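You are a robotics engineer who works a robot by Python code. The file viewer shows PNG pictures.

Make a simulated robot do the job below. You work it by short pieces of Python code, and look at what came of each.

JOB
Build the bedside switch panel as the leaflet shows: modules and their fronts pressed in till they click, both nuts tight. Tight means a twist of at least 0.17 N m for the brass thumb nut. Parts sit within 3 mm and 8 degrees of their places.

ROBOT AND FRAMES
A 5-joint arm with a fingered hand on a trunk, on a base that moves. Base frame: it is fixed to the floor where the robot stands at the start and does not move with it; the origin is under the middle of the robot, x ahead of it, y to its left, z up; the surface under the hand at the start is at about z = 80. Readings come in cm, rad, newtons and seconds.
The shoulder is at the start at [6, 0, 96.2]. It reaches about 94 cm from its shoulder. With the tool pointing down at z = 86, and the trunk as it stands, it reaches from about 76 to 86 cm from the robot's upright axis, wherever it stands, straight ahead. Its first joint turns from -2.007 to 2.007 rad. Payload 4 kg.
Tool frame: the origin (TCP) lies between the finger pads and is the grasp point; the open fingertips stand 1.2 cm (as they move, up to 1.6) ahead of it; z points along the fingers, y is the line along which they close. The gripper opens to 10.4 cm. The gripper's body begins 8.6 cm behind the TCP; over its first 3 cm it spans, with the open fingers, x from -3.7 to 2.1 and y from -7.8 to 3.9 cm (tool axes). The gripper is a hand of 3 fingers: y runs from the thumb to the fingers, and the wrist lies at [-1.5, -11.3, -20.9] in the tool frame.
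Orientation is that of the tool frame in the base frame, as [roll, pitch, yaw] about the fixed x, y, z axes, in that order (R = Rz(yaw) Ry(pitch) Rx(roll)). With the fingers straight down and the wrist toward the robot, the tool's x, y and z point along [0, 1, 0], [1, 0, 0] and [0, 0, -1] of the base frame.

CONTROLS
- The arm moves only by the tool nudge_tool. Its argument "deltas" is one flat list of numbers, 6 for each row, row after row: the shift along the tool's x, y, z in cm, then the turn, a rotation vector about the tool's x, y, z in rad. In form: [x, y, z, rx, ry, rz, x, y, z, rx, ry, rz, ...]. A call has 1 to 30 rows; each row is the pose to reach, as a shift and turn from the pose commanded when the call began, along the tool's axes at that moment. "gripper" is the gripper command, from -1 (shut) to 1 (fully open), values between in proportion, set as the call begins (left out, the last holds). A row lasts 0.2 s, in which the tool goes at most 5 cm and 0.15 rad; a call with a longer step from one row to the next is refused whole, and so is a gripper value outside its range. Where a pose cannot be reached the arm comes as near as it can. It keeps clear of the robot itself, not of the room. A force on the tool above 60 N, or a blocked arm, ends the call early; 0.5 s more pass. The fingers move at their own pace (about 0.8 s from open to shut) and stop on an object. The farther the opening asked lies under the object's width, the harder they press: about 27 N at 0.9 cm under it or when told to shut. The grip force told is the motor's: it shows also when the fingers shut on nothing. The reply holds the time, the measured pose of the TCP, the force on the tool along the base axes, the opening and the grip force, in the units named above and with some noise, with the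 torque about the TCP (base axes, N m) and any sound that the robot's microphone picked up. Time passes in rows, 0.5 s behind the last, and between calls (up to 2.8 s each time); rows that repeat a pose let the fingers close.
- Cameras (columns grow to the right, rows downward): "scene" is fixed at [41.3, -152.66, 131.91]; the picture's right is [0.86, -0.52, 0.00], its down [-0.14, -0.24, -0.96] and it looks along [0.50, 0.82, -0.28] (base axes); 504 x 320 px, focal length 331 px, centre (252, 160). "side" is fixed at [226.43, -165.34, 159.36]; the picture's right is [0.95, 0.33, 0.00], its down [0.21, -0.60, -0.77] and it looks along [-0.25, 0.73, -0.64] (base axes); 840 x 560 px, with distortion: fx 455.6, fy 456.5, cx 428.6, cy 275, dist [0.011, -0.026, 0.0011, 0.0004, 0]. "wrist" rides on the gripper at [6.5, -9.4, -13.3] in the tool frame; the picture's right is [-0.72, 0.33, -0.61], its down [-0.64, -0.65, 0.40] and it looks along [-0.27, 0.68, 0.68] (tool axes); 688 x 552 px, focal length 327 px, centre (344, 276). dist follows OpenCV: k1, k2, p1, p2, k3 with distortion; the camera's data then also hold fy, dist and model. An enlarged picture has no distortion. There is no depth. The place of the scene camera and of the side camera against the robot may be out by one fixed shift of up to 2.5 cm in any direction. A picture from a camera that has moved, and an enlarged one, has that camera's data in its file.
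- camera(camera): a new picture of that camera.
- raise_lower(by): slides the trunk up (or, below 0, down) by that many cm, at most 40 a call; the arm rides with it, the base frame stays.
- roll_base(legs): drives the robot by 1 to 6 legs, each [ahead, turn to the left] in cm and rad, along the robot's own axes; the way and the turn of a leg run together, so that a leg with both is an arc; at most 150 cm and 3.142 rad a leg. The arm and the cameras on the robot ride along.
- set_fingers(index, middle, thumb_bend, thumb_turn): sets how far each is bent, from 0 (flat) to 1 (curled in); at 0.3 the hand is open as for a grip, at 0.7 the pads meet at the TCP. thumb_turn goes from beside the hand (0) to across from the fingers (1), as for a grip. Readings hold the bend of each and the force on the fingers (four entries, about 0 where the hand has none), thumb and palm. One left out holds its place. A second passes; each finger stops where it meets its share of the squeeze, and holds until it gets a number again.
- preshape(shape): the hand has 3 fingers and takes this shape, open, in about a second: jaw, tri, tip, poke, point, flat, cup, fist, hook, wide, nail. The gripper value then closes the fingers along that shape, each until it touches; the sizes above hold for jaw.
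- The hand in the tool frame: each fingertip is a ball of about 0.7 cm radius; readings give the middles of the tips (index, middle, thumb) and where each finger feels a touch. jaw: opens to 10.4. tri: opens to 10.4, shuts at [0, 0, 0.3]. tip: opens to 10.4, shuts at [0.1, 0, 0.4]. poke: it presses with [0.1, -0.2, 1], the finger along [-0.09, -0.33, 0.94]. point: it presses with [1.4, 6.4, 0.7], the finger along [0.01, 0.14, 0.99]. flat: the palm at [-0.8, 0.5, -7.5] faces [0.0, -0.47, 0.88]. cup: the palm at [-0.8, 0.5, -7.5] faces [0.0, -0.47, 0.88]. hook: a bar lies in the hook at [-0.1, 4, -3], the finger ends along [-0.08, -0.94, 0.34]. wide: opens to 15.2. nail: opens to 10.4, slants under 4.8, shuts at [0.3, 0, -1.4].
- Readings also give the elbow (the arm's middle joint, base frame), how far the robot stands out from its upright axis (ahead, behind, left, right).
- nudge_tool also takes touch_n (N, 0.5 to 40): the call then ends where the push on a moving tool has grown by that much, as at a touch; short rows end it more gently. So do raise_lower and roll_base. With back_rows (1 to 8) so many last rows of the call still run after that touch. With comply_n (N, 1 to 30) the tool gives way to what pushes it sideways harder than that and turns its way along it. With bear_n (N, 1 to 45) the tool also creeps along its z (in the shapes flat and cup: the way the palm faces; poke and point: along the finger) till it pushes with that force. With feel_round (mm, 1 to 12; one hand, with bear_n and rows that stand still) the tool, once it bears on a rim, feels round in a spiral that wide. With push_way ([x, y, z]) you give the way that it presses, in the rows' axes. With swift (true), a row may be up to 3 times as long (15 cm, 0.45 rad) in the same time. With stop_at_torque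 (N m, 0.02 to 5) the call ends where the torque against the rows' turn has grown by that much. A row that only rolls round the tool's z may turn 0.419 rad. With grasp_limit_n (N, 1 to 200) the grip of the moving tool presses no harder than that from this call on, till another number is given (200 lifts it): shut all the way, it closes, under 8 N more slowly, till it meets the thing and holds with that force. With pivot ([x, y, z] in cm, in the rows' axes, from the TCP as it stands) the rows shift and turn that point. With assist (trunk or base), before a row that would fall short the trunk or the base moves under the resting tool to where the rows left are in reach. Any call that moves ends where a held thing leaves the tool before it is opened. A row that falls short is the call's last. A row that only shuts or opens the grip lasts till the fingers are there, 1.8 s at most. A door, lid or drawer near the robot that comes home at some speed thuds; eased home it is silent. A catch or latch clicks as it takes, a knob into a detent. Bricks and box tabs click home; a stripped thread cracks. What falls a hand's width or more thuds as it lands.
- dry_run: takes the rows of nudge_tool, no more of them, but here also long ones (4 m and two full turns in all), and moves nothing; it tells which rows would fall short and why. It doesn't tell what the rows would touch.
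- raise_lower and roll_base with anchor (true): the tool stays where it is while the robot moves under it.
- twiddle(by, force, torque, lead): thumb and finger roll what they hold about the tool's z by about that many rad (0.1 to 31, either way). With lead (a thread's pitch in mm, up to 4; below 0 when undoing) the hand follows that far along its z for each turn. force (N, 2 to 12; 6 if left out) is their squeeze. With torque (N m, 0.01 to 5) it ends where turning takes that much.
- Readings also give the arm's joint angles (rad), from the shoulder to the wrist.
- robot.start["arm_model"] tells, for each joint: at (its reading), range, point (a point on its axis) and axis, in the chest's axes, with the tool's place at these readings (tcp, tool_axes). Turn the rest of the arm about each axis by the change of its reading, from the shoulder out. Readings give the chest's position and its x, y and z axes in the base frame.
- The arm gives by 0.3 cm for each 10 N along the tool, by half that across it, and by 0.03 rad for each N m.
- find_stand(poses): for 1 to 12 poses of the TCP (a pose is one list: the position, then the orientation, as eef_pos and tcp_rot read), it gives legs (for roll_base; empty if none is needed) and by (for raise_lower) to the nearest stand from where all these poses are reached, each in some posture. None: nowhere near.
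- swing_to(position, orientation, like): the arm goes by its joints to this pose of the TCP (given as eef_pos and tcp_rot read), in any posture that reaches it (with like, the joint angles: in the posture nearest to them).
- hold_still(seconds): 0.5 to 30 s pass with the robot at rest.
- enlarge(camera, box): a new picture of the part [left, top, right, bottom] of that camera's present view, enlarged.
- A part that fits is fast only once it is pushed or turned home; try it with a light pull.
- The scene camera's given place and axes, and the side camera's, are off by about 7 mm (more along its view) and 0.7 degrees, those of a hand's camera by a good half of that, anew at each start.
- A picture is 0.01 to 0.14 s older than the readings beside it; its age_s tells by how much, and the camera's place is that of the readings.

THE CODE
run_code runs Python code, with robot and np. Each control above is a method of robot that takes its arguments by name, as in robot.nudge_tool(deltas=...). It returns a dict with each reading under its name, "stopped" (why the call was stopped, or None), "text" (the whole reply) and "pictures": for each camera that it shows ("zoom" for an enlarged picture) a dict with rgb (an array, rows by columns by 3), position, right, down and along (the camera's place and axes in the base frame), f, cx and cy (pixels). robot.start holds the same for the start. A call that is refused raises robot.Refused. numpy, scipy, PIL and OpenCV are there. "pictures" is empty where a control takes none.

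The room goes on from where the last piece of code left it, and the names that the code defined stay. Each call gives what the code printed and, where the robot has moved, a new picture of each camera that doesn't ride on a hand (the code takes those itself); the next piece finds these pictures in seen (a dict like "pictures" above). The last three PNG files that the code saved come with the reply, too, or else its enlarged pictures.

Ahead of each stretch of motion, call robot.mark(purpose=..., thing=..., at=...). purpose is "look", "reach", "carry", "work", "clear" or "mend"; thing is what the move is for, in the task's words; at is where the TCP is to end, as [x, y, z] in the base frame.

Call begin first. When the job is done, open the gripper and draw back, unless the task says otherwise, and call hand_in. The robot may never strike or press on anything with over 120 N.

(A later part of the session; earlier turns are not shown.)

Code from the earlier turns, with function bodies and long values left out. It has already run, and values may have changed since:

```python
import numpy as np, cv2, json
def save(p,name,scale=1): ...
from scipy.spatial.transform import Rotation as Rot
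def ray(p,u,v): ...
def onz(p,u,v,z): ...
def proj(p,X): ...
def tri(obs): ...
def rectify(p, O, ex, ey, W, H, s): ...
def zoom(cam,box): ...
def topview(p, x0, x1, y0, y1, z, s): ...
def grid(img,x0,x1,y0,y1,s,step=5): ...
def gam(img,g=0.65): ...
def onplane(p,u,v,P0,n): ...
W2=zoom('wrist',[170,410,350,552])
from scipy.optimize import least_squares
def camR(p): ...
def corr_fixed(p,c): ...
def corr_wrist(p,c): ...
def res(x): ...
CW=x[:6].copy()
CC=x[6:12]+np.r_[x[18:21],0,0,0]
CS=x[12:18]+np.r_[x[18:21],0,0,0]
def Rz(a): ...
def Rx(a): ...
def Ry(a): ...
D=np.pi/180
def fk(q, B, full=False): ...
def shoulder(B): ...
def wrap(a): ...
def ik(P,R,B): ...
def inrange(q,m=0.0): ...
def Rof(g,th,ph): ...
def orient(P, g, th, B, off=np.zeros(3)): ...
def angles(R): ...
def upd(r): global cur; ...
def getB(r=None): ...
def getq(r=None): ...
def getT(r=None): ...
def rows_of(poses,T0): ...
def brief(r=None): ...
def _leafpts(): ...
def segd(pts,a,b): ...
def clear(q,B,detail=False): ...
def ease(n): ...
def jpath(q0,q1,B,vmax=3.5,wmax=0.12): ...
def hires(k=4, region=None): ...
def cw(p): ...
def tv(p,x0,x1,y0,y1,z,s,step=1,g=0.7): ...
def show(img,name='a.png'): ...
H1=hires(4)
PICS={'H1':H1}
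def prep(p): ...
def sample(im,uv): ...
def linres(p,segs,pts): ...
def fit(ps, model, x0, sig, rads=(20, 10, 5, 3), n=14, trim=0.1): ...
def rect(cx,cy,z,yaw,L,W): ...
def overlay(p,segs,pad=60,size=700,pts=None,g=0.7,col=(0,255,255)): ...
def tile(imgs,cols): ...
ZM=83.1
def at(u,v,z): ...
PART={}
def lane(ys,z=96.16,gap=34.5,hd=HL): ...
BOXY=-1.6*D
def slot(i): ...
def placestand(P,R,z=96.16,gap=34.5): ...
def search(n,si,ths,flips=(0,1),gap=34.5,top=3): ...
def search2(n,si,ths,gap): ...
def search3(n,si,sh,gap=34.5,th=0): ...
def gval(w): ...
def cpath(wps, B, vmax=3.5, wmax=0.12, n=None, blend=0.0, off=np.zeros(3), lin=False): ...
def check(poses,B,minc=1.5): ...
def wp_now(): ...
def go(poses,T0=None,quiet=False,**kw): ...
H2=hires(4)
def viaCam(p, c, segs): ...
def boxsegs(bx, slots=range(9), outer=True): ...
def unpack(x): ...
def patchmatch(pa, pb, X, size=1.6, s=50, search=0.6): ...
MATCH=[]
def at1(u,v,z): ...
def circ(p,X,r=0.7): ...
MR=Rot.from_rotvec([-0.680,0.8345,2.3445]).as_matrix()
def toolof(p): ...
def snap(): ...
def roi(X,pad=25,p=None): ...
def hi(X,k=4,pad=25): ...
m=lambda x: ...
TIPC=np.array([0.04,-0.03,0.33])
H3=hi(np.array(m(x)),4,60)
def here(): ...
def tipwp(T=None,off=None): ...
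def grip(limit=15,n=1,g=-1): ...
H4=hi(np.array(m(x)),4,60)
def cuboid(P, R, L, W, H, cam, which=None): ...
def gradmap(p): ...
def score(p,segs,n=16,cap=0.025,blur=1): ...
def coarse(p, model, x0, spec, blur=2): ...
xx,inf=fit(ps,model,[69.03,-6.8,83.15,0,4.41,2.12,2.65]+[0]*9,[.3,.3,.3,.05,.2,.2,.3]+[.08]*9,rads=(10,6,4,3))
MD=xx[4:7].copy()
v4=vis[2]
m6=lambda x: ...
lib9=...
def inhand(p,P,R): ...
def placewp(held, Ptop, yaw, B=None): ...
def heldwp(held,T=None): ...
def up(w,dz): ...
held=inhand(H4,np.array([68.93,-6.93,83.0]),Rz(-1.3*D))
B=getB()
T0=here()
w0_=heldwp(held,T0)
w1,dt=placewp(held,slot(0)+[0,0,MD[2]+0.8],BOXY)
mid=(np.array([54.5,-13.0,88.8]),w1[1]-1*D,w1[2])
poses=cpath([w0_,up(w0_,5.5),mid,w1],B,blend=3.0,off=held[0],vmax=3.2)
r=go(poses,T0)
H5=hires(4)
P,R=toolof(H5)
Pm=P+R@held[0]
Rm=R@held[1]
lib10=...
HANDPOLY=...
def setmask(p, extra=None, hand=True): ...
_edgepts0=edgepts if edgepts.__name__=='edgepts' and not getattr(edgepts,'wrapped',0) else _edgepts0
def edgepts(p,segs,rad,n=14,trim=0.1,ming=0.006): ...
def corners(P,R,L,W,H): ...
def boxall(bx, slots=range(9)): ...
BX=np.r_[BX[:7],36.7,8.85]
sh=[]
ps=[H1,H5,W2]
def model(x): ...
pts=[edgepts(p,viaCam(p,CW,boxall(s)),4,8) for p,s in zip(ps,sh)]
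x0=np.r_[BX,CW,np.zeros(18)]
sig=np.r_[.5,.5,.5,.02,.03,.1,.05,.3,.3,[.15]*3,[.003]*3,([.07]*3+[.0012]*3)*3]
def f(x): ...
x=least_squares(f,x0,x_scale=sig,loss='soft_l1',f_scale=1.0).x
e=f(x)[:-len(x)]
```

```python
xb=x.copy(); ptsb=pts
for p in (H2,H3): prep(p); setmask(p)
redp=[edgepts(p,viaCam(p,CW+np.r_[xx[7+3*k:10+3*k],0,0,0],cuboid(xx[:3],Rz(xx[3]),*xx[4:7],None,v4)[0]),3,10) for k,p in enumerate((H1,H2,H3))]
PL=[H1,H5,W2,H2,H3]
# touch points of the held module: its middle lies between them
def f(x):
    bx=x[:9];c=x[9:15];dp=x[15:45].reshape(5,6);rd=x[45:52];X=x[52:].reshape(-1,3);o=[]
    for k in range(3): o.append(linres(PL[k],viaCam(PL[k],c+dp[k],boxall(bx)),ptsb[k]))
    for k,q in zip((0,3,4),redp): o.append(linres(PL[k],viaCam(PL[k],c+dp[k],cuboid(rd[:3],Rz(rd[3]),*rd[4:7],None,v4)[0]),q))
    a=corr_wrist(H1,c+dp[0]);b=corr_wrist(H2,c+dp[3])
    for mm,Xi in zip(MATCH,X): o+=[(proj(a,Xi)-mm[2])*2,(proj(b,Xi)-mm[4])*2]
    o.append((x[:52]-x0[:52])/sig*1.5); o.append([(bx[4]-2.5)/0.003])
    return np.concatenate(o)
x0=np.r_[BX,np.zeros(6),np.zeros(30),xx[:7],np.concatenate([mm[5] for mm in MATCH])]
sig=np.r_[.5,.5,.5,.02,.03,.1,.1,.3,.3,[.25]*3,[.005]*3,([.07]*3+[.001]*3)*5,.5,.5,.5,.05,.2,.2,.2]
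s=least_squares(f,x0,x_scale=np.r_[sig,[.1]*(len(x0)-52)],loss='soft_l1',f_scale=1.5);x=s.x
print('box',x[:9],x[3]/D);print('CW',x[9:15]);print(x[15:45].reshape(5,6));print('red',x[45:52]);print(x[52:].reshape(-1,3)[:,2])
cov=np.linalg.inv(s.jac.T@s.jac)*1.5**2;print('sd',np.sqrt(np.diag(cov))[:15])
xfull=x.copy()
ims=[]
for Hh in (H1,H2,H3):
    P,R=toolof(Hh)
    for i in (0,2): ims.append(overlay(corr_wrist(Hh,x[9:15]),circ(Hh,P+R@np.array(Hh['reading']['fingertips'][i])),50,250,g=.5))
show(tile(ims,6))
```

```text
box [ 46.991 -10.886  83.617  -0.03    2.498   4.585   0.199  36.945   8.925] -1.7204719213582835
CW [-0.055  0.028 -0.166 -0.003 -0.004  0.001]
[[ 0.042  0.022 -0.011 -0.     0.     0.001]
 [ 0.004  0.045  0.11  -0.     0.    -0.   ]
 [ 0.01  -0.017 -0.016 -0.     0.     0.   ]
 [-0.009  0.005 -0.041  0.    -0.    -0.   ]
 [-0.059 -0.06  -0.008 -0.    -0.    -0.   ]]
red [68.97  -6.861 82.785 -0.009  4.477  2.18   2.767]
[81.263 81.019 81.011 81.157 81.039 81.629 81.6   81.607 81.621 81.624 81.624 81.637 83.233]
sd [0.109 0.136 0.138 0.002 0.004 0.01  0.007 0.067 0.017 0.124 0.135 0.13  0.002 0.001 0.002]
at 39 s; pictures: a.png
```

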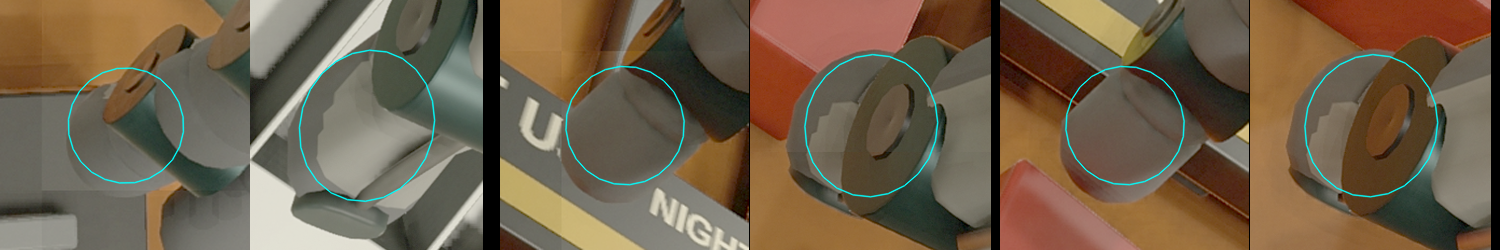

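```python
CW=xfull[9:15].copy(); BX=xfull[:9].copy(); MD=xfull[49:52].copy()
lib11=r'''
def slotP(bx,i): return np.array(bx[:3])+Rz(bx[3])@[0,-[0,1,2,3,4,5.5,7.5,9,10][i]*bx[4],0]
def fitbox(p,slots=range(9),extra=None,zsig=0.1):
    prep(p);setmask(p,extra);q=cw(p);mb=lambda x:boxall(np.r_[x[:4],BX[4:]],slots)
    x,sc=coarse(q,mb,BX[:4],{0:(.4,.04),1:(.4,.04)})
    x,inf=fit(q,mb,x,[.5,.5,zsig,.02],rads=(7,4,3),n=8);print('box',x[:3],round(x[3]/D,2),round(sc,2),inf['n'],inf['inl'],inf['med'])
    return np.r_[x[:4],BX[4:]]
def fitpart(p,P,R,dims,sig=(.2,.2,.1,.04,.04,.04),rng=0.3,vis=None,extra=None,ang=0.04,quiet=False):
    prep(p);setmask(p,extra);q=cw(p)
    vis=vis or cuboid(P,R,*dims,np.array(q['position']))[1]
    m=lambda x:cuboid(x[:3],Rot.from_rotvec(x[3:6]).as_matrix()@R,*dims,None,vis)[0]
    x=np.r_[P,0,0,0];sc=0
    if rng: x,sc=coarse(q,m,x,{0:(rng,.04),1:(rng,.04),5:(ang,.02)})
    x,inf=fit(q,m,x,sig,rads=(6,4,3));R2=Rot.from_rotvec(x[3:6]).as_matrix()@R
    if not quiet: print('part',x[:3],'rpy',Rot.from_matrix(R2).as_euler('xyz',degrees=True),round(sc,2),inf['n'],inf['inl'],inf['med'])
    return x[:3],R2,m(x)
def relslot(P,R,H,bx,i):
    # where the part's bottom middle lies against the slot, in the box's axes
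    e=Rz(bx[3]).T@(P-R[:,2]*H-slotP(bx,i));rp=Rot.from_matrix(Rz(bx[3]).T@R).as_euler('xyz',degrees=True)
    print('bottom against slot',e,'rpy',rp);return e,rp
'''
open('lib11.py','w').write(lib11); exec(lib11)
P4,R4,_=fitpart(H4,np.array([68.85,-6.93,82.79]),Rz(-1.3*D),MD,vis=v4,sig=(.2,.2,.05,.04,.04,.04)); held=inhand(H4,P4,R4); print(held[0])
P,R=toolof(H5)
Pm,Rm,sg=fitpart(H5,P+R@held[0],R@held[1],MD,vis=v4,rng=0.08,sig=(.2,.2,.05,.04,.04,.04)); held=inhand(H5,Pm,Rm); print(held[0])
bx=fitbox(H5,extra=[corners(Pm,Rm,*MD)]); e,rp=relslot(Pm,Rm,MD[2],bx,0)
show(overlay(cw(H5),sg+boxsegs(bx,[0,1]),60,800))
```

```text
part [68.883 -6.999 82.807] rpy [ 0.222  1.876 -1.37 ] 0.8 70 69 0.3
[-0.004 -0.017  0.104]
part [ 47.371 -10.721  87.199] rpy [-2.312  0.976 -1.26 ] 0.81 67 64 0.3
[ 0.021 -0.047  0.117]
box [ 46.95  -10.83   83.699] -1.75 0.71 265 243 0.27
bottom against slot [0.371 0.01  0.736] rpy [-2.312  0.976  0.491]
at 39 s; pictures: a.png
```

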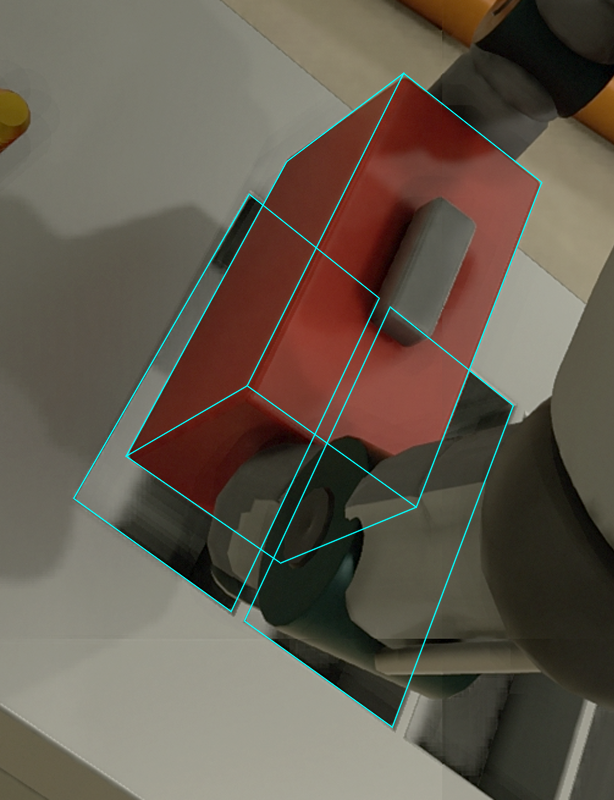

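```python
lib12=r'''
def insertposes(p,Pm,Rm,H,Ptarget,yaw,depths,kpitch=0.6,first=0.3):
    # rows that bring the held part's bottom middle over Ptarget and then down; all relative to the picture's own pose
    T0=toolof(p);B=getB();off=T0[1].T@(Pm-Rm[:,2]*H-T0[0]);g,th,ph=angles(T0[1])
    rp=Rot.from_matrix(Rz(yaw).T@Rm).as_euler('xyz')
    R0,ph0=orient(Pm-Rm[:,2]*H,g,th,B,off);dphi=ph-ph0;poses=[]
    for dz in depths:
        X=np.array(Ptarget)+[0,0,dz];R,ph1=orient(X,g-rp[2],th-kpitch*rp[1],B,off);R=R@Ry(dphi);poses.append((X-R@off,R))
    return poses,T0
'''
open('lib12.py','w').write(lib12); exec(lib12)
poses,T0=insertposes(H5,Pm,Rm,MD[2],slotP(bx,0),bx[3],[0.5,0.3]+list(np.arange(0.15,-1.56,-0.17)))
robot.mark(purpose='carry',thing='red module',at=list(poses[-1][0]))
r=go(poses,T0,touch_n=4); print(r['text'].split('stops so far')[-1], r['fingertips'],r.get('touch'))
H6=hires(4,[120,200,560,552]); PICS['H6']=H6
P,R=toolof(H6); print(P,poses[-1][0])
Pm,Rm,sg=fitpart(H6,P+R@held[0],R@held[1],MD,vis=v4,rng=0.08,sig=(.2,.2,.05,.04,.04,.04)); print(inhand(H6,Pm,Rm)[0])
bx=fitbox(H6,extra=[corners(Pm,Rm,*MD)]); e,rp=relslot(Pm,Rm,MD[2],bx,0)
o=overlay(cw(H6),sg+boxsegs(bx,[0]),60,700); o2=overlay(cw(H6),sg+boxsegs(bx,[0]),60,700,col=(0,0,0))
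uv=proj(cw(H6),np.array(sg+boxsegs(bx,[0])).reshape(-1,3));l,t=(uv.min(0)-60).astype(int);rr,b=(uv.max(0)+60).astype(int)
show(tile([o,cv2.resize(gam(H6['rgb'][t:b,l:rr],.55),(o.shape[1],o.shape[0]),interpolation=cv2.INTER_CUBIC)],2))
```

```text
t 40.7 P [ 47.01 -10.9   86.44] ang [-1.032 -0.32   2.292] F [-0.5, -1.2, 1.5] M [0.01, 0.07, 0.03] w 3.9 gf 14.6 stop stopped in row 8: the force on the tool changed by as much as was asked; the commanded pose now lies on the row's line, as far along as the tool got {'touch': [[0.01, 2.07, 0.42], None, [0.07, -2.42, 0.25]], "joints allow a turn about the tool's z of": [0.0, 0.0], 'stops so far': 2, 'stopped in row 8': "the force on the tool changed by as much as was asked; the commanded pose now lies on the row's line, as far along as the tool got"}
: 2
stopped in row 8: the force on the tool changed by as much as was asked; the commanded pose now lies on the row's line, as far along as the tool got [[-0.05, 2.5, 0.49], [-0.9, -0.22, -5.83], [-0.02, -2.84, 0.3]] [[0.01, 2.07, 0.42], None, [0.07, -2.42, 0.25]]
[ 47.218 -10.727  86.411] [ 47.017 -10.763  85.032]
part [ 47.145 -10.73   86.284] rpy [ 0.316  0.329 -1.864] 0.84 68 57 0.34
[-0.009 -0.075  0.126]
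box [ 47.301 -10.726  83.591] -1.72 0.68 257 219 0.35
bottom against slot [-0.172  0.007 -0.074] rpy [ 0.316  0.329 -0.143]
at 41 s; pictures: scene, side, a.png
```

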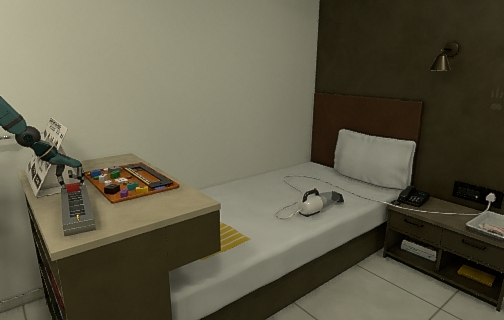

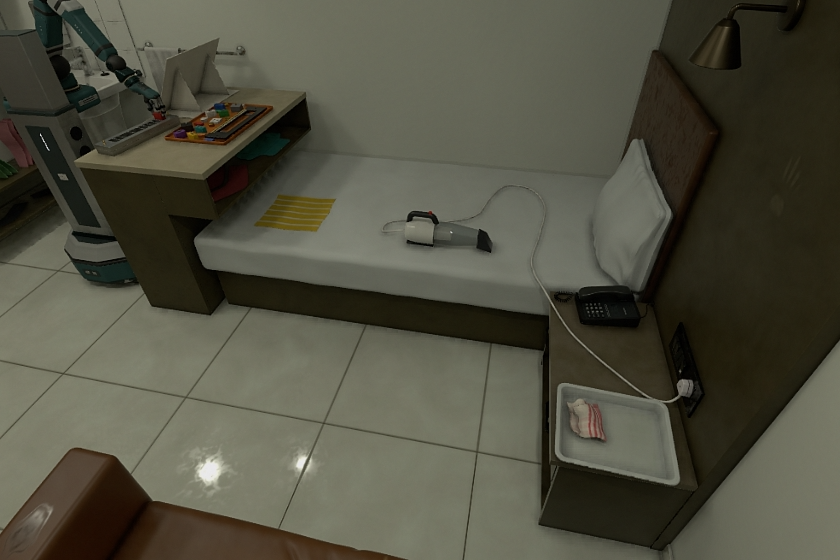

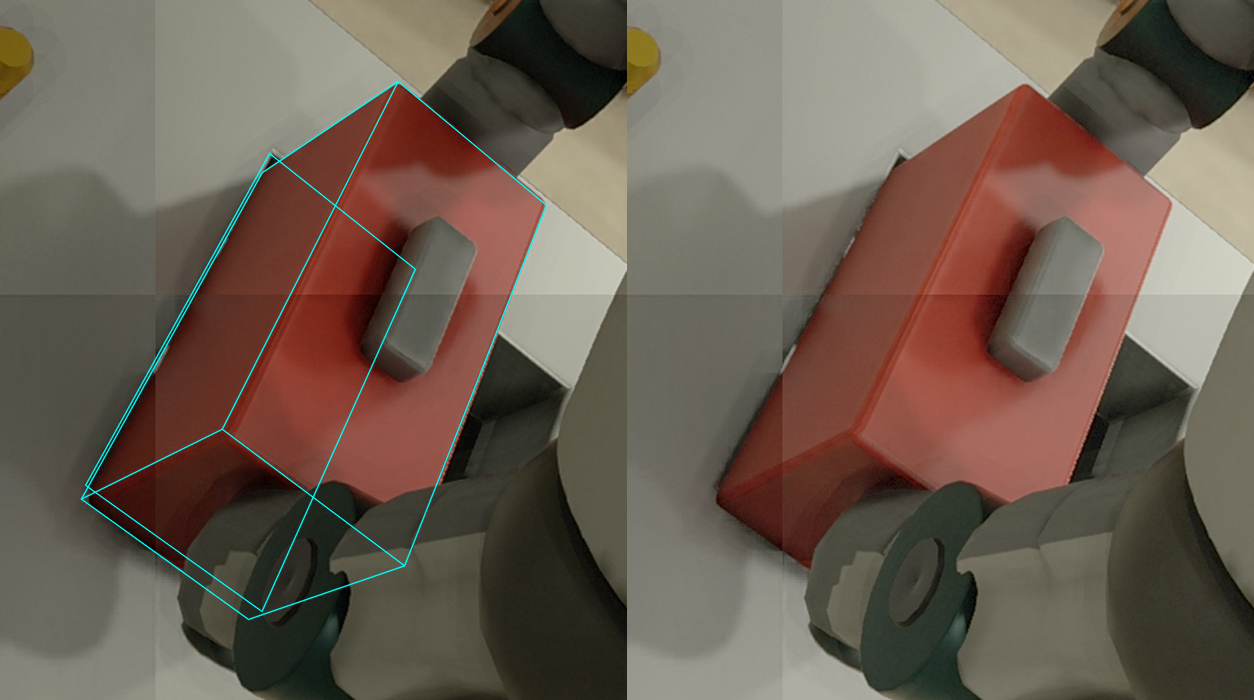

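```python
def onplane_fix(p,Pm,Rm,H,z):
    # slide the fitted part along the line of sight until its bottom is at z
    o=np.array(cw(p)['position']);b=Pm-Rm[:,2]*H;d=b-o;return Pm+d*((z-b[2])/d[2])
Pm2=onplane_fix(H6,Pm,Rm,MD[2],bx[2]); e,rp=relslot(Pm2,Rm,MD[2],bx,0)
poses,T0=insertposes(H6,Pm2,Rm,MD[2],slotP(bx,0),bx[3],[0.12,0.1,0.03]+list(np.arange(-0.1,-1.56,-0.16)),kpitch=0.3)
r=go(poses,T0,touch_n=4); print(r['fingertips'],r.get('touch'))
def look_held(name,held,dims,i,vis=None,H=None,img=True):
    p=hires(4,[120,200,560,552]); PICS[name]=p
    P,R=toolof(p)
    Pm,Rm,sg=fitpart(p,P+R@held[0],R@held[1],dims,vis=vis,rng=0.08,sig=(.2,.2,.05,.04,.04,.04))
    bx=fitbox(p,extra=[corners(Pm,Rm,*dims)]); e,rp=relslot(Pm,Rm,dims[2],bx,i)
    if img: show(both(p,sg+boxsegs(bx,[i])))
    return p,Pm,Rm,bx
def both(p,segs,size=520,pad=60):
    o=overlay(cw(p),segs,pad,size)
    uv=proj(cw(p),np.array(segs).reshape(-1,3));h,w=p['rgb'].shape[:2];l,t=np.maximum(uv.min(0)-pad,0).astype(int);rr,b=np.minimum(uv.max(0)+pad,[w,h]).astype(int)
    return tile([o,cv2.resize(gam(p['rgb'][t:b,l:rr],.55),(o.shape[1],o.shape[0]),interpolation=cv2.INTER_AREA)],2)
H7,Pm,Rm,bx=look_held('H7',held,MD,0,v4); print(toolof(H7)[0],poses[-1][0])
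```

```text
bottom against slot [-0.215  0.033  0.   ] rpy [ 0.316  0.329 -0.143]
t 43.9 P [ 47.14 -10.99  85.33] ang [-0.585 -0.721  1.891] F [0.4, 0.4, 0.6] M [0.0, -0.01, -0.06] w 3.89 gf 14.9 stop stopped in row 13: the force on the tool changed by as much as was asked; the commanded pose now lies on the row's line, as far along as the tool got {'touch': [[-0.03, 2.13, 0.39], None, [-0.08, -2.44, 0.34]], "joints allow a turn about the tool's z of": [0.0, 0.0], 'stops so far': 2, 'stopped in row 13': "the force on the tool changed by as much as was asked; the commanded pose now lies on the row's line, as far along as the tool got"}
[[-0.05, 2.5, 0.49], [-0.9, -0.22, -5.83], [-0.06, -2.91, 0.35]] [[-0.03, 2.13, 0.39], None, [-0.08, -2.44, 0.34]]
part [ 47.357 -10.914  84.871] rpy [-1.343 -0.353 -0.425] 0.64 60 52 0.42
box [ 47.012 -10.721  83.688] -1.64 0.66 250 227 0.4
bottom against slot [ 0.369 -0.248 -1.583] rpy [-1.343 -0.353  1.218]
[ 47.127 -10.765  85.221] [ 47.428 -10.76   84.871]
at 44 s; pictures: scene, side, a.png
```

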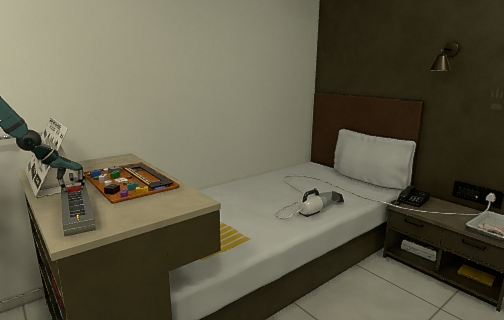

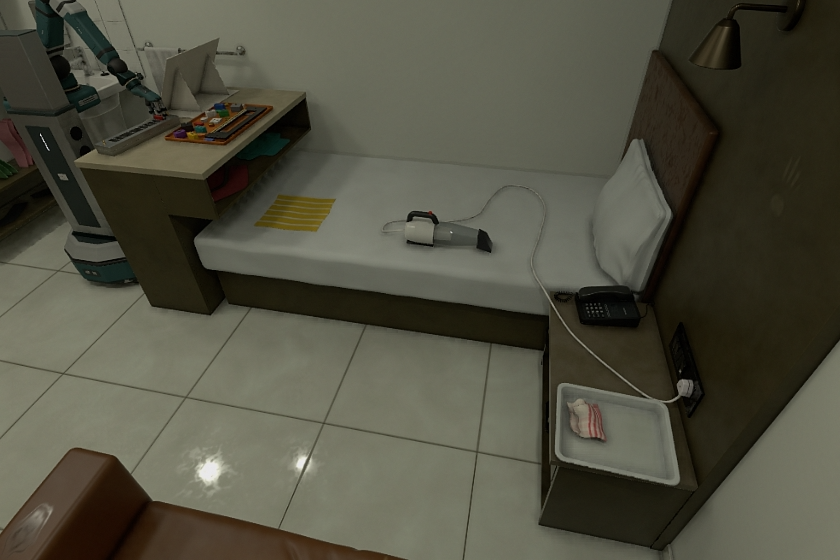

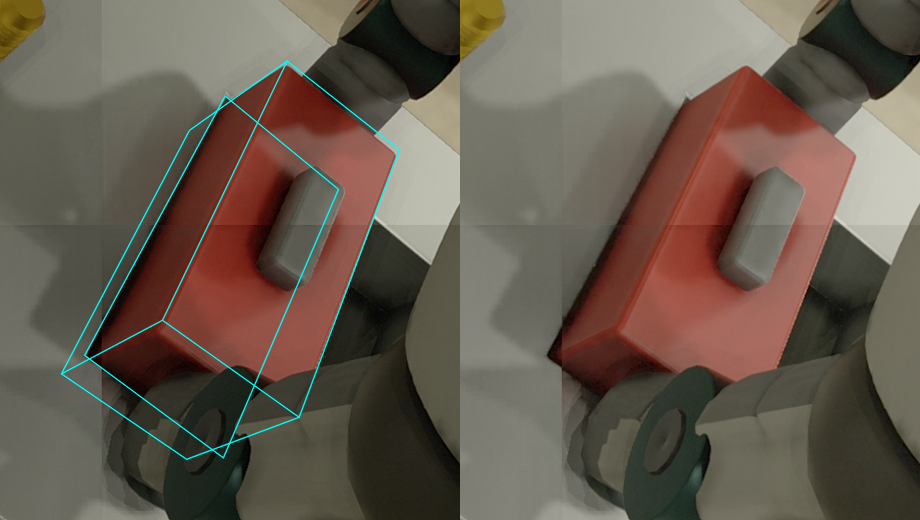

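```python
def shifts(ds,T0=None):
    T0=T0 or here();g,th,ph=angles(T0[1]);B=getB();_,ph0=orient(T0[0],g,th,B);o=[]
    for d in ds:
        X=T0[0]+np.array(d,float);R,_=orient(X,g,th,B);o.append((X,R@Ry(ph-ph0)))
    return o,T0
def extra(r): return r['text'].split('chest axes')[-1].split('\n',1)[-1]
poses,T0=shifts([[0,0,-d] for d in np.arange(0.15,1.06,0.15)])
robot.mark(purpose='work',thing='red module',at=list(poses[-1][0]))
r=go(poses,T0,touch_n=20); print(extra(r),r['fingertips'],r.get('touch'),r['finger forces'],T0[0],here()[0])
H8=hires(4,[200,250,460,520]); show(cv2.resize(gam(H8['rgb'][1000:1900,800:1700],.55),None,fx=.7,fy=.7,interpolation=cv2.INTER_AREA))
```

```text
t 46.1 P [ 47.17 -10.97  85.3 ] ang [-0.688 -0.378  1.891] F [-0.2, -0.2, 2.6] M [0.01, 0.02, 0.01] w 3.85 gf 14.7 stop stopped in row 7: the force on the tool changed by as much as was asked; the commanded pose now lies on the row's line, as far along as the tool got {'touch': [[-0.05, 2.13, 0.36], None, [0.02, -2.43, 0.3]], "joints allow a turn about the tool's z of": [0.0, 0.0], 'stops so far': 2, 'stopped in row 7': "the force on the tool changed by as much as was asked; the commanded pose now lies on the row's line, as far along as the tool got"}
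stops so far: 2
stopped in row 7: the force on the tool changed by as much as was asked; the commanded pose now lies on the row's line, as far along as the tool got [[-0.05, 2.5, 0.49], [-0.93, -0.23, -5.89], [-0.01, -2.92, 0.3]] [[-0.05, 2.13, 0.36], None, [0.02, -2.43, 0.3]] [14.6, 0.0, 0.1, 0.0, 14.6, 0.0] [ 47.092 -10.893  85.231] [ 47.151 -10.914  85.203]
at 46 s; pictures: scene, side, a.png
```

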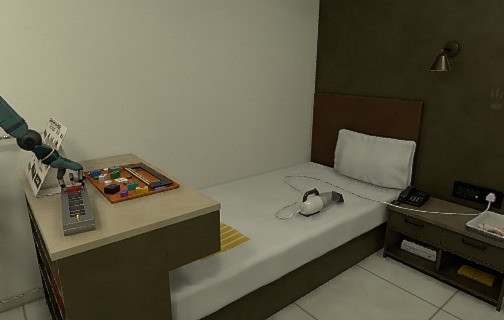

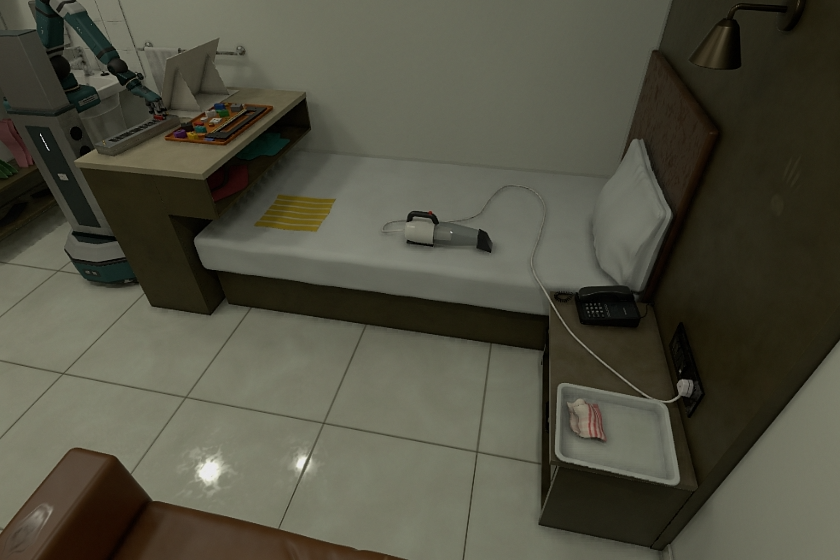

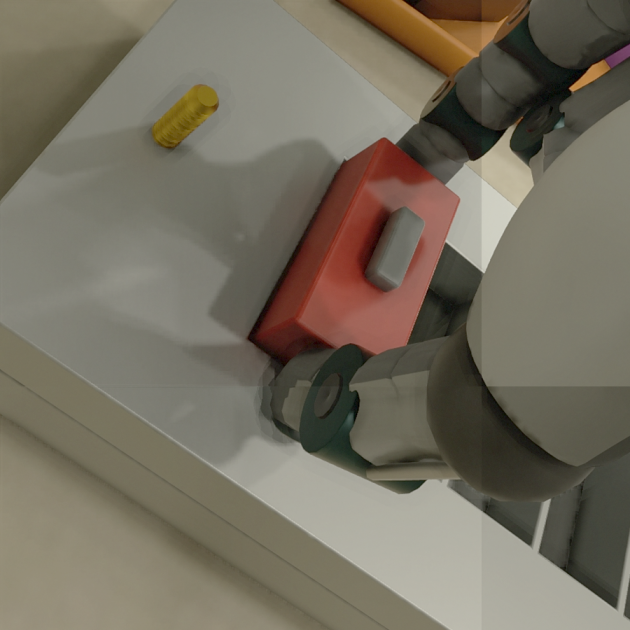

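```python
def zat(cam,X,k=6):
    base=corr_fixed(robot.start['pictures'][cam],CC if cam=='scene' else CS);u,v=proj(base,X);w,h=(504,320) if cam=='scene' else (840,560)
    return corr_fixed(zoom(cam,[u-w/k/2,v-h/k/2,u+w/k/2,v+h/k/2]),CC if cam=='scene' else CS)
def crop(p,X,half,size,g=.6):
    u,v=proj(p,X);M=np.array([[2*half/size,0,u-half],[0,2*half/size,v-half]])
    return cv2.warpAffine(gam(p['rgb'],g),M,(size,size),flags=cv2.INTER_CUBIC|cv2.WARP_INVERSE_MAP)
X=np.array([47,-10.9,84.8])
show(tile([crop(zat('scene',X),X,70,560),crop(zat('side',X),X,70,560)],2))
H8=hires(4,[120,200,560,552]); PICS['H8']=H8;P,R=toolof(H8)
bx=fitbox(H8,extra=[corners(P+R@held[0],R@held[1],*MD)]);setmask(H8)
mm=lambda x:cuboid(slotP(bx,0)+[x[0],x[1],x[2]],Rz(bx[3]),MD[0],MD[1],x[2],None,v4)[0]
x,sc=coarse(cw(H8),mm,[0,0,1.5],{2:(.6,.03)});x,inf=fit(cw(H8),mm,x,[.03,.03,.5],rads=(5,3));print('stands proud by',x,sc,inf['inl'],inf['n'],'tcp over box',P[2]-bx[2])
# slot depth from the floor edges in H5
b5=fitbox(H5,extra=[corners(toolof(H5)[0]+toolof(H5)[1]@held[0],toolof(H5)[1]@held[1],*MD)])
mf=lambda x:[(a-[0,0,x[0]],b-[0,0,x[0]]) for i in (5,6,4) for a,b in boxsegs(b5,[i])[2:3]]
print(coarse(cw(H5),mf,[1.7],{0:(.6,.02)},blur=0))
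```

```text
box [ 47.025 -10.827  83.669] -1.74 0.67 250 227 0.35
stands proud by [-0.093  0.051  1.623] 0.8195545380206395 49 62 tcp over box 1.497995675371044
box [ 46.95  -10.83   83.699] -1.75 0.71 265 243 0.27
(array([1.76]), 0.7467705149090725)
at 46 s; pictures: a.png
```

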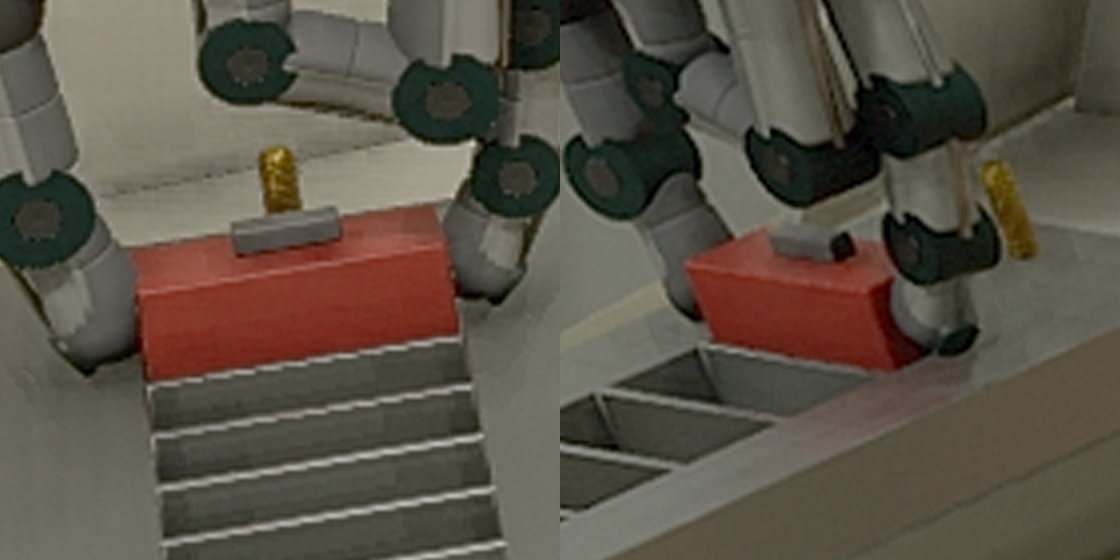

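```python
poses,T0=shifts([[0,0,0],[0,0,0.3],[0,0,1.3],[0,0,2.0]])
robot.mark(purpose='work',thing='red module',at=list(T0[0]+[0,0,1.0]))
r=go(poses,T0,gripper=gval(5.3),grasp_limit_n=200); print(extra(r),r['fingertips'])
show(tile([crop(zat('scene',X),X,70,400),crop(zat('side',X),X,70,400)],2),'a.png')
```

```text
t 48.0 P [ 46.99 -10.83  87.05] ang [-0.692 -0.492  1.891] F [-0.1, -0.1, 0.1] M [0.01, 0.0, 0.01] w 5.19 gf 0.0 stop None {"joints allow a turn about the tool's z of": [0.0, 0.0], 'stops so far': 2}
stops so far: 2 [[0.03, 3.34, 0.46], [-0.8, -0.43, -4.72], [-0.03, -3.38, 0.27]]
at 48 s; pictures: scene, side, a.png
```

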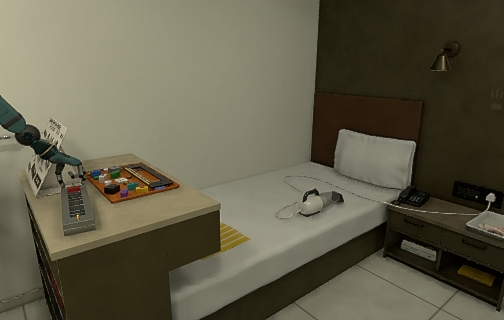

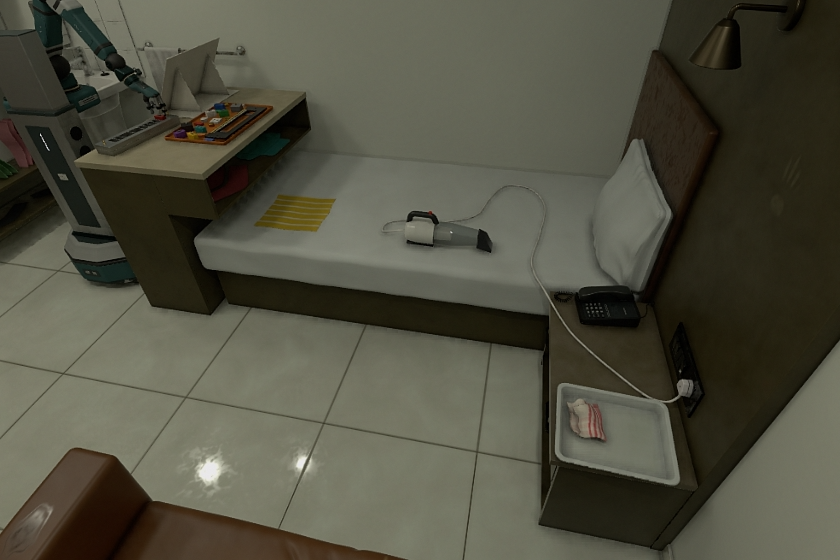

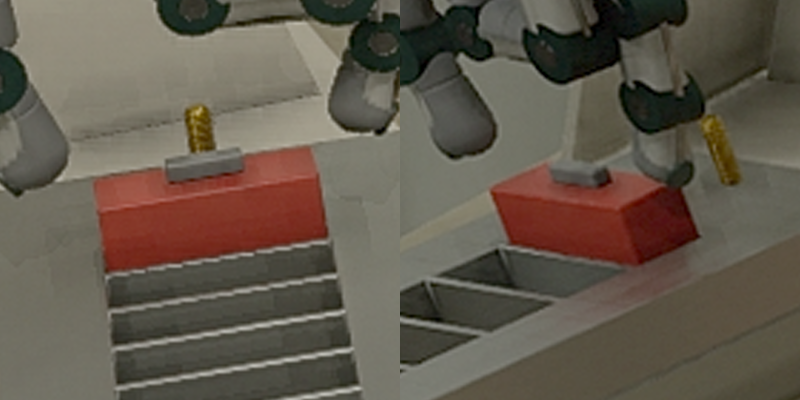

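```python
poses,T0=shifts([[0,0,0],[0,0,0]]+[[0,0,-d] for d in np.arange(0.2,2.3,0.2)])
robot.mark(purpose='work',thing='red module',at=list(T0[0]-[0,0,1.0]))
r=go(poses,T0,gripper=gval(1.5),touch_n=28); print(extra(r),r['fingertips'],r['finger forces'],here()[0])
show(tile([crop(zat('scene',X),X,70,400),crop(zat('side',X),X,70,400)],2),'a.png')
```

```text
t 52.7 P [ 47.1  -10.76  86.23] ang [-0.691 -0.435  2.005] F [-2.9, -0.4, 6.8] M [0.03, 0.11, 0.02] w 1.19 gf 3.0 stop stopped in row 13: the force on the tool changed by as much as was asked; the commanded pose now lies on the row's line, as far along as the tool got {'touch': [None, None, [0.31, -1.38, 1.14]], "joints allow a turn about the tool's z of": [0.0, 0.0], 'heard': 'snap', 'stops so far': 2, 'stopped in row 13': "the force on the tool changed by as much as was asked; the commanded pose now lies on the row's line, as far along as the tool got"}
heard: snap
stops so far: 2
stopped in row 13: the force on the tool changed by as much as was asked; the commanded pose now lies on the row's line, as far along as the tool got [[0.15, 1.05, 0.23], [-0.85, -0.41, -5.22], [-0.02, -1.34, 0.29]] [0.3, 0.1, 0.0, 0.0, 7.5, 0.0] [ 47.173 -10.756  86.154]
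at 53 s; pictures: scene, side, a.png
```

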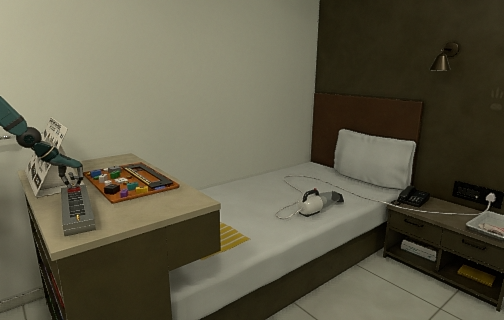

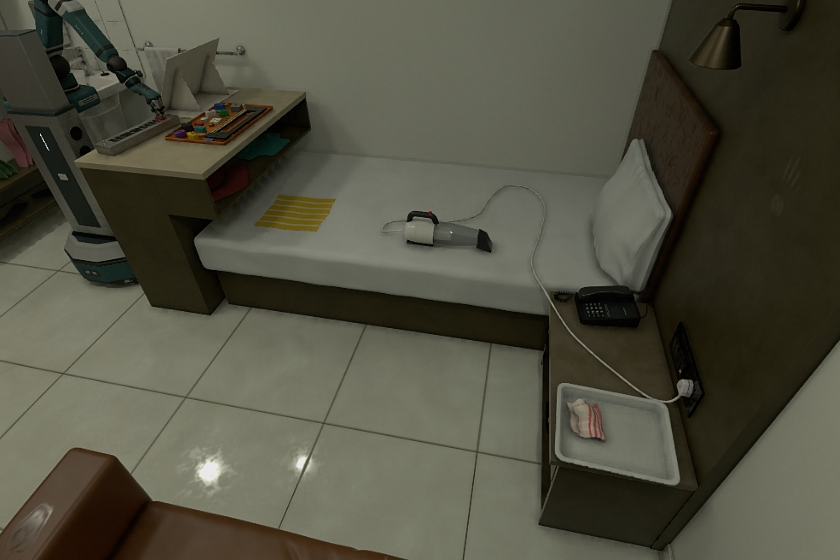

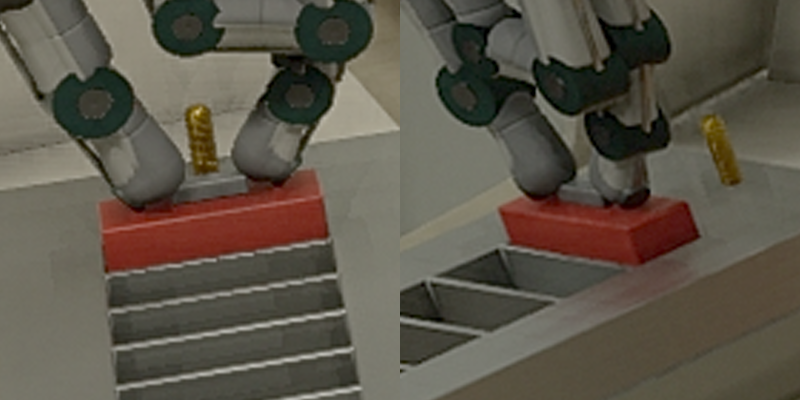

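```python
dcam=MR.T@np.array([0.1,-0.14,-0.27]); x0[9:12]=xfull[9:12]+dcam; sig[9:12]=0.02
s=least_squares(f,np.r_[xfull[:9],x0[9:12],xfull[12:]],x_scale=np.r_[sig,[.1]*(len(x0)-52)],loss='soft_l1',f_scale=1.5);xfull=s.x.copy()
CW=xfull[9:15].copy(); BX=xfull[:9].copy(); MD=xfull[49:52].copy(); print('box',BX,'CW',CW,'red',xfull[45:52],xfull[52:].reshape(-1,3)[:,2])
ZM=xfull[47]
lib13=r'''
TIPC=np.array([0.0,-0.18,0.40])
def settle(poses,n=2): return poses+[poses[-1]]*n
def fittray(p,pt,dims,rng=0.4,ang=0.06,zsig=0.08,extra=None):
    P,R,sg=fitpart(p,pt['p'],Rz(pt['yaw']),dims,sig=(.4,.4,zsig,1e-3,1e-3,.1),rng=rng,ang=ang,extra=extra)
    return P,Rot.from_matrix(R).as_euler('xyz')[2],sg
def lookat(X,pad=45): return hi(np.asarray(X),4,pad)
def hover(name,wps,width,dims,dz=3.0,blend=3.0,label=None,T0=None):
    pt=PART[name];T0=T0 or here();w=tipwp(T0);tgt=(pt['p']+[0,0,dz],pt['yaw'],0.)
    poses=cpath([w]+[a(w,tgt) if callable(a) else a for a in wps]+[tgt],getB(),blend=blend,off=TIPC)
    robot.mark(purpose='reach',thing=label or name,at=list(poses[-1][0]-[0,0,dz]))
    r=go(poses,T0,gripper=gval(width));p=lookat(corners(pt['p'],Rz(pt['yaw']),*dims));return p
'''
open('lib13.py','w').write(lib13); exec(lib13)
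# parts again with the new calibration
for n in ('green','white','blue','black','teal'):
    dims=MD if n!='black' else np.array([MD[0],4.68,MD[2]])
    X=onz(cw(H1),*proj(corr_wrist(H1,np.array([0.014,-0.173,-0.04,-0.005,-0.002,0])),PART[n]['p']),ZM); PART[n]['p']=X
    P,yw,sg=fittray(H1,PART[n],dims,rng=0.12,zsig=1e-3); PART[n].update(p=P,yaw=yw)
ims=[]
for n in ('yellow','purple'):
    PART[n]['p'][2]=ZM; P,yw,sg=fittray(H2,PART[n],MD,rng=0.6,ang=0.1,zsig=1e-3); PART[n].update(p=P,yaw=yw); ims.append(overlay(cw(H2),sg,40,300))
p=hover('yellow',[lambda w,t:up(w,2.6),lambda w,t:(t[0]+[-4,1.5,1.2],t[1]*.85,0)],6.2,MD,label='yellow module')
P,yw,sg=fittray(p,PART['yellow'],MD); PART['yellow'].update(p=P,yaw=yw); ims.append(overlay(cw(p),sg,80,300)); show(tile(ims,3)); pY=p
```

```text
Traceback (most recent call last):
  File "code44", line 3, in <module>
    s=least_squares(f,np.r_[xfull[:9],x0[9:12],xfull[12:]],x_scale=np.r_[sig,[.1]*(len(x0)-52)],loss='soft_l1',f_scale=1.5);xfull=s.x.copy()
  File "code36", line 9, in f
    for k in range(3): o.append(linres(PL[k],viaCam(PL[k],c+dp[k],boxall(bx)),ptsb[k]))
                                ~~~~~~^^^^^^^^^^^^^^^^^^^^^^^^^^^^^^^^^^^^^^^^^^^^^^^^
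IndexError: index 55 is out of bounds for axis 0 with size 54
at 53 s; pictures: none, as the robot has not moved
```

```python
def boxall(bx,slots=range(9)):
    c=np.array(bx[:3])+Rz(bx[3])@[0,-5*bx[4],0];o=rect(c[0],c[1],c[2],bx[3],bx[8],bx[7]);s=boxsegs(bx,slots)
    for (a,b),k in zip(o,(2,9,2,9)): s+=[(a+(b-a)*i/k,a+(b-a)*(i+1)/k) for i in range(k)]
    return s
print(x0.shape,xfull.shape,sig.shape, x0[:15])
x0=np.r_[xfull[:9],xfull[9:12]+dcam,np.zeros(33),xfull[45:]]
s=least_squares(f,np.r_[xfull[:9],x0[9:12],xfull[12:]],x_scale=np.r_[sig,[.1]*(len(x0)-52)],loss='soft_l1',f_scale=1.5);xf2=s.x.copy()
print('box',xf2[:9],'CW',xf2[9:15],'red',xf2[45:52],xf2[52:].reshape(-1,3)[:,2],xf2[15:45].reshape(5,6))
```

```text
(91,) (91,) (52,) [ 47.33  -10.8    83.85   -0.028   2.48    4.55    0.16   36.7     8.85   -0.006  -0.053  -0.471   0.      0.      0.   ]
box [ 46.907 -10.8    83.871  -0.029   2.499   4.588   0.199  36.963   8.931] CW [-0.008 -0.053 -0.466 -0.002 -0.005  0.   ] red [68.89  -6.756 83.055 -0.009  4.478  2.181  2.768] [81.517 81.257 81.265 81.422 81.307 81.899 81.872 81.88  81.895 81.9   81.902 81.917 83.501] [[-0.036  0.123 -0.006 -0.    -0.     0.001]
 [ 0.018  0.03   0.144  0.    -0.    -0.   ]
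 [ 0.059 -0.002  0.001 -0.     0.    -0.   ]
 [-0.007 -0.034 -0.012  0.    -0.    -0.   ]
 [-0.055 -0.103  0.017 -0.    -0.    -0.   ]]
at 53 s; pictures: none, as the robot has not moved
```

```python
xfull=xf2; CW=xfull[9:15].copy(); BX=xfull[:9].copy(); MD=xfull[49:52].copy(); ZM=83.07; ZFL=80.3
lib13=r'''
TIPC=np.array([0.0,-0.18,0.40])
def settle(poses,n=2): return poses+[poses[-1]]*n
def fittray(p,pt,dims,rng=0.4,ang=0.06,zsig=0.08,extra=None):
    P,R,sg=fitpart(p,pt['p'],Rz(pt['yaw']),dims,sig=(.4,.4,zsig,1e-3,1e-3,.1),rng=rng,ang=ang,extra=extra)
    return P,Rot.from_matrix(R).as_euler('xyz')[2],sg
def lookat(X,pad=45): return hi(np.asarray(X),4,pad)
def hover(name,wps,width,dims,dz=3.0,blend=3.0,label=None,T0=None):
    pt=PART[name];T0=T0 or here();w=tipwp(T0);tgt=(pt['p']+[0,0,dz],pt['yaw'],0.)
    poses=cpath([w]+[a(w,tgt) if callable(a) else a for a in wps]+[tgt],getB(),blend=blend,off=TIPC)
    check(poses,getB())
    robot.mark(purpose='reach',thing=label or name,at=list(poses[-1][0]-[0,0,dz]))
    r=go(poses,T0,gripper=gval(width));p=lookat(corners(pt['p'],Rz(pt['yaw']),*dims));return p
'''
open('lib13.py','w').write(lib13); exec(lib13)
setmask(H1)
for n in ('green','white','blue','black','teal'):
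    dims=MD if n!='black' else np.array([MD[0],4.68,MD[2]])
    X=onz(cw(H1),*proj(corr_wrist(H1,np.array([0.014,-0.173,-0.04,-0.005,-0.002,0])),PART[n]['p']),ZM); PART[n]['p']=X
    P,yw,sg=fittray(H1,PART[n],dims,rng=0.12,zsig=1e-3); PART[n].update(p=P,yaw=yw)
ims=[]
for n in ('yellow','purple'):
    PART[n]['p'][2]=ZM; P,yw,sg=fittray(H2,PART[n],MD,rng=0.6,ang=0.1,zsig=1e-3); PART[n].update(p=P,yaw=yw); ims.append(overlay(cw(H2),sg,40,300))
# the fingers open only once they are above the tab
p=hover('yellow',[lambda w,t:up(w,2.6),lambda w,t:(t[0]+[-4,1.5,1.2],t[1]*.85,0)],6.2,MD,label='yellow module')
P,yw,sg=fittray(p,PART['yellow'],MD); PART['yellow'].update(p=P,yaw=yw); ims.append(overlay(cw(p),sg,80,300)); show(tile(ims,3)); pY=p
```

```text
part [65.428  8.983 83.07 ] rpy [ 0.151 -0.149 41.376] 1.0 126 124 0.24
part [59.879  6.514 83.07 ] rpy [-0.562 -0.317 61.913] 1.0 123 116 0.32
part [57.775 15.647 83.07 ] rpy [-0.003 -0.262 10.166] 1.0 126 108 0.41
part [ 60.915 -10.458  83.07 ] rpy [ -0.995   0.886 -47.123] 0.95 94 77 0.43
part [ 69.042 -11.286  83.07 ] rpy [-0.011 -0.018 -2.268] 0.8 90 85 0.32
part [ 71.005 -18.681  83.07 ] rpy [  0.016   0.02  -16.615] 0.8 87 70 0.6
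part [ 64.041 -18.592  83.07 ] rpy [-0.063  0.256 69.144] 0.67 81 70 0.29
t 55.8 P [ 71.18 -18.99  86.18] ang [-16.617  -0.09    8.422] F [0.2, 0.1, -0.3] M [0.05, -0.01, 0.02] w 6.09 gf 0.0 stop None {"joints allow a turn about the tool's z of": [0.0, 0.0], 'stops so far': 2}
part [ 71.16  -18.642  82.995] rpy [  0.132  -0.421 -17.997] 0.9 96 82 0.3
at 56 s; pictures: scene, side, a.png
```

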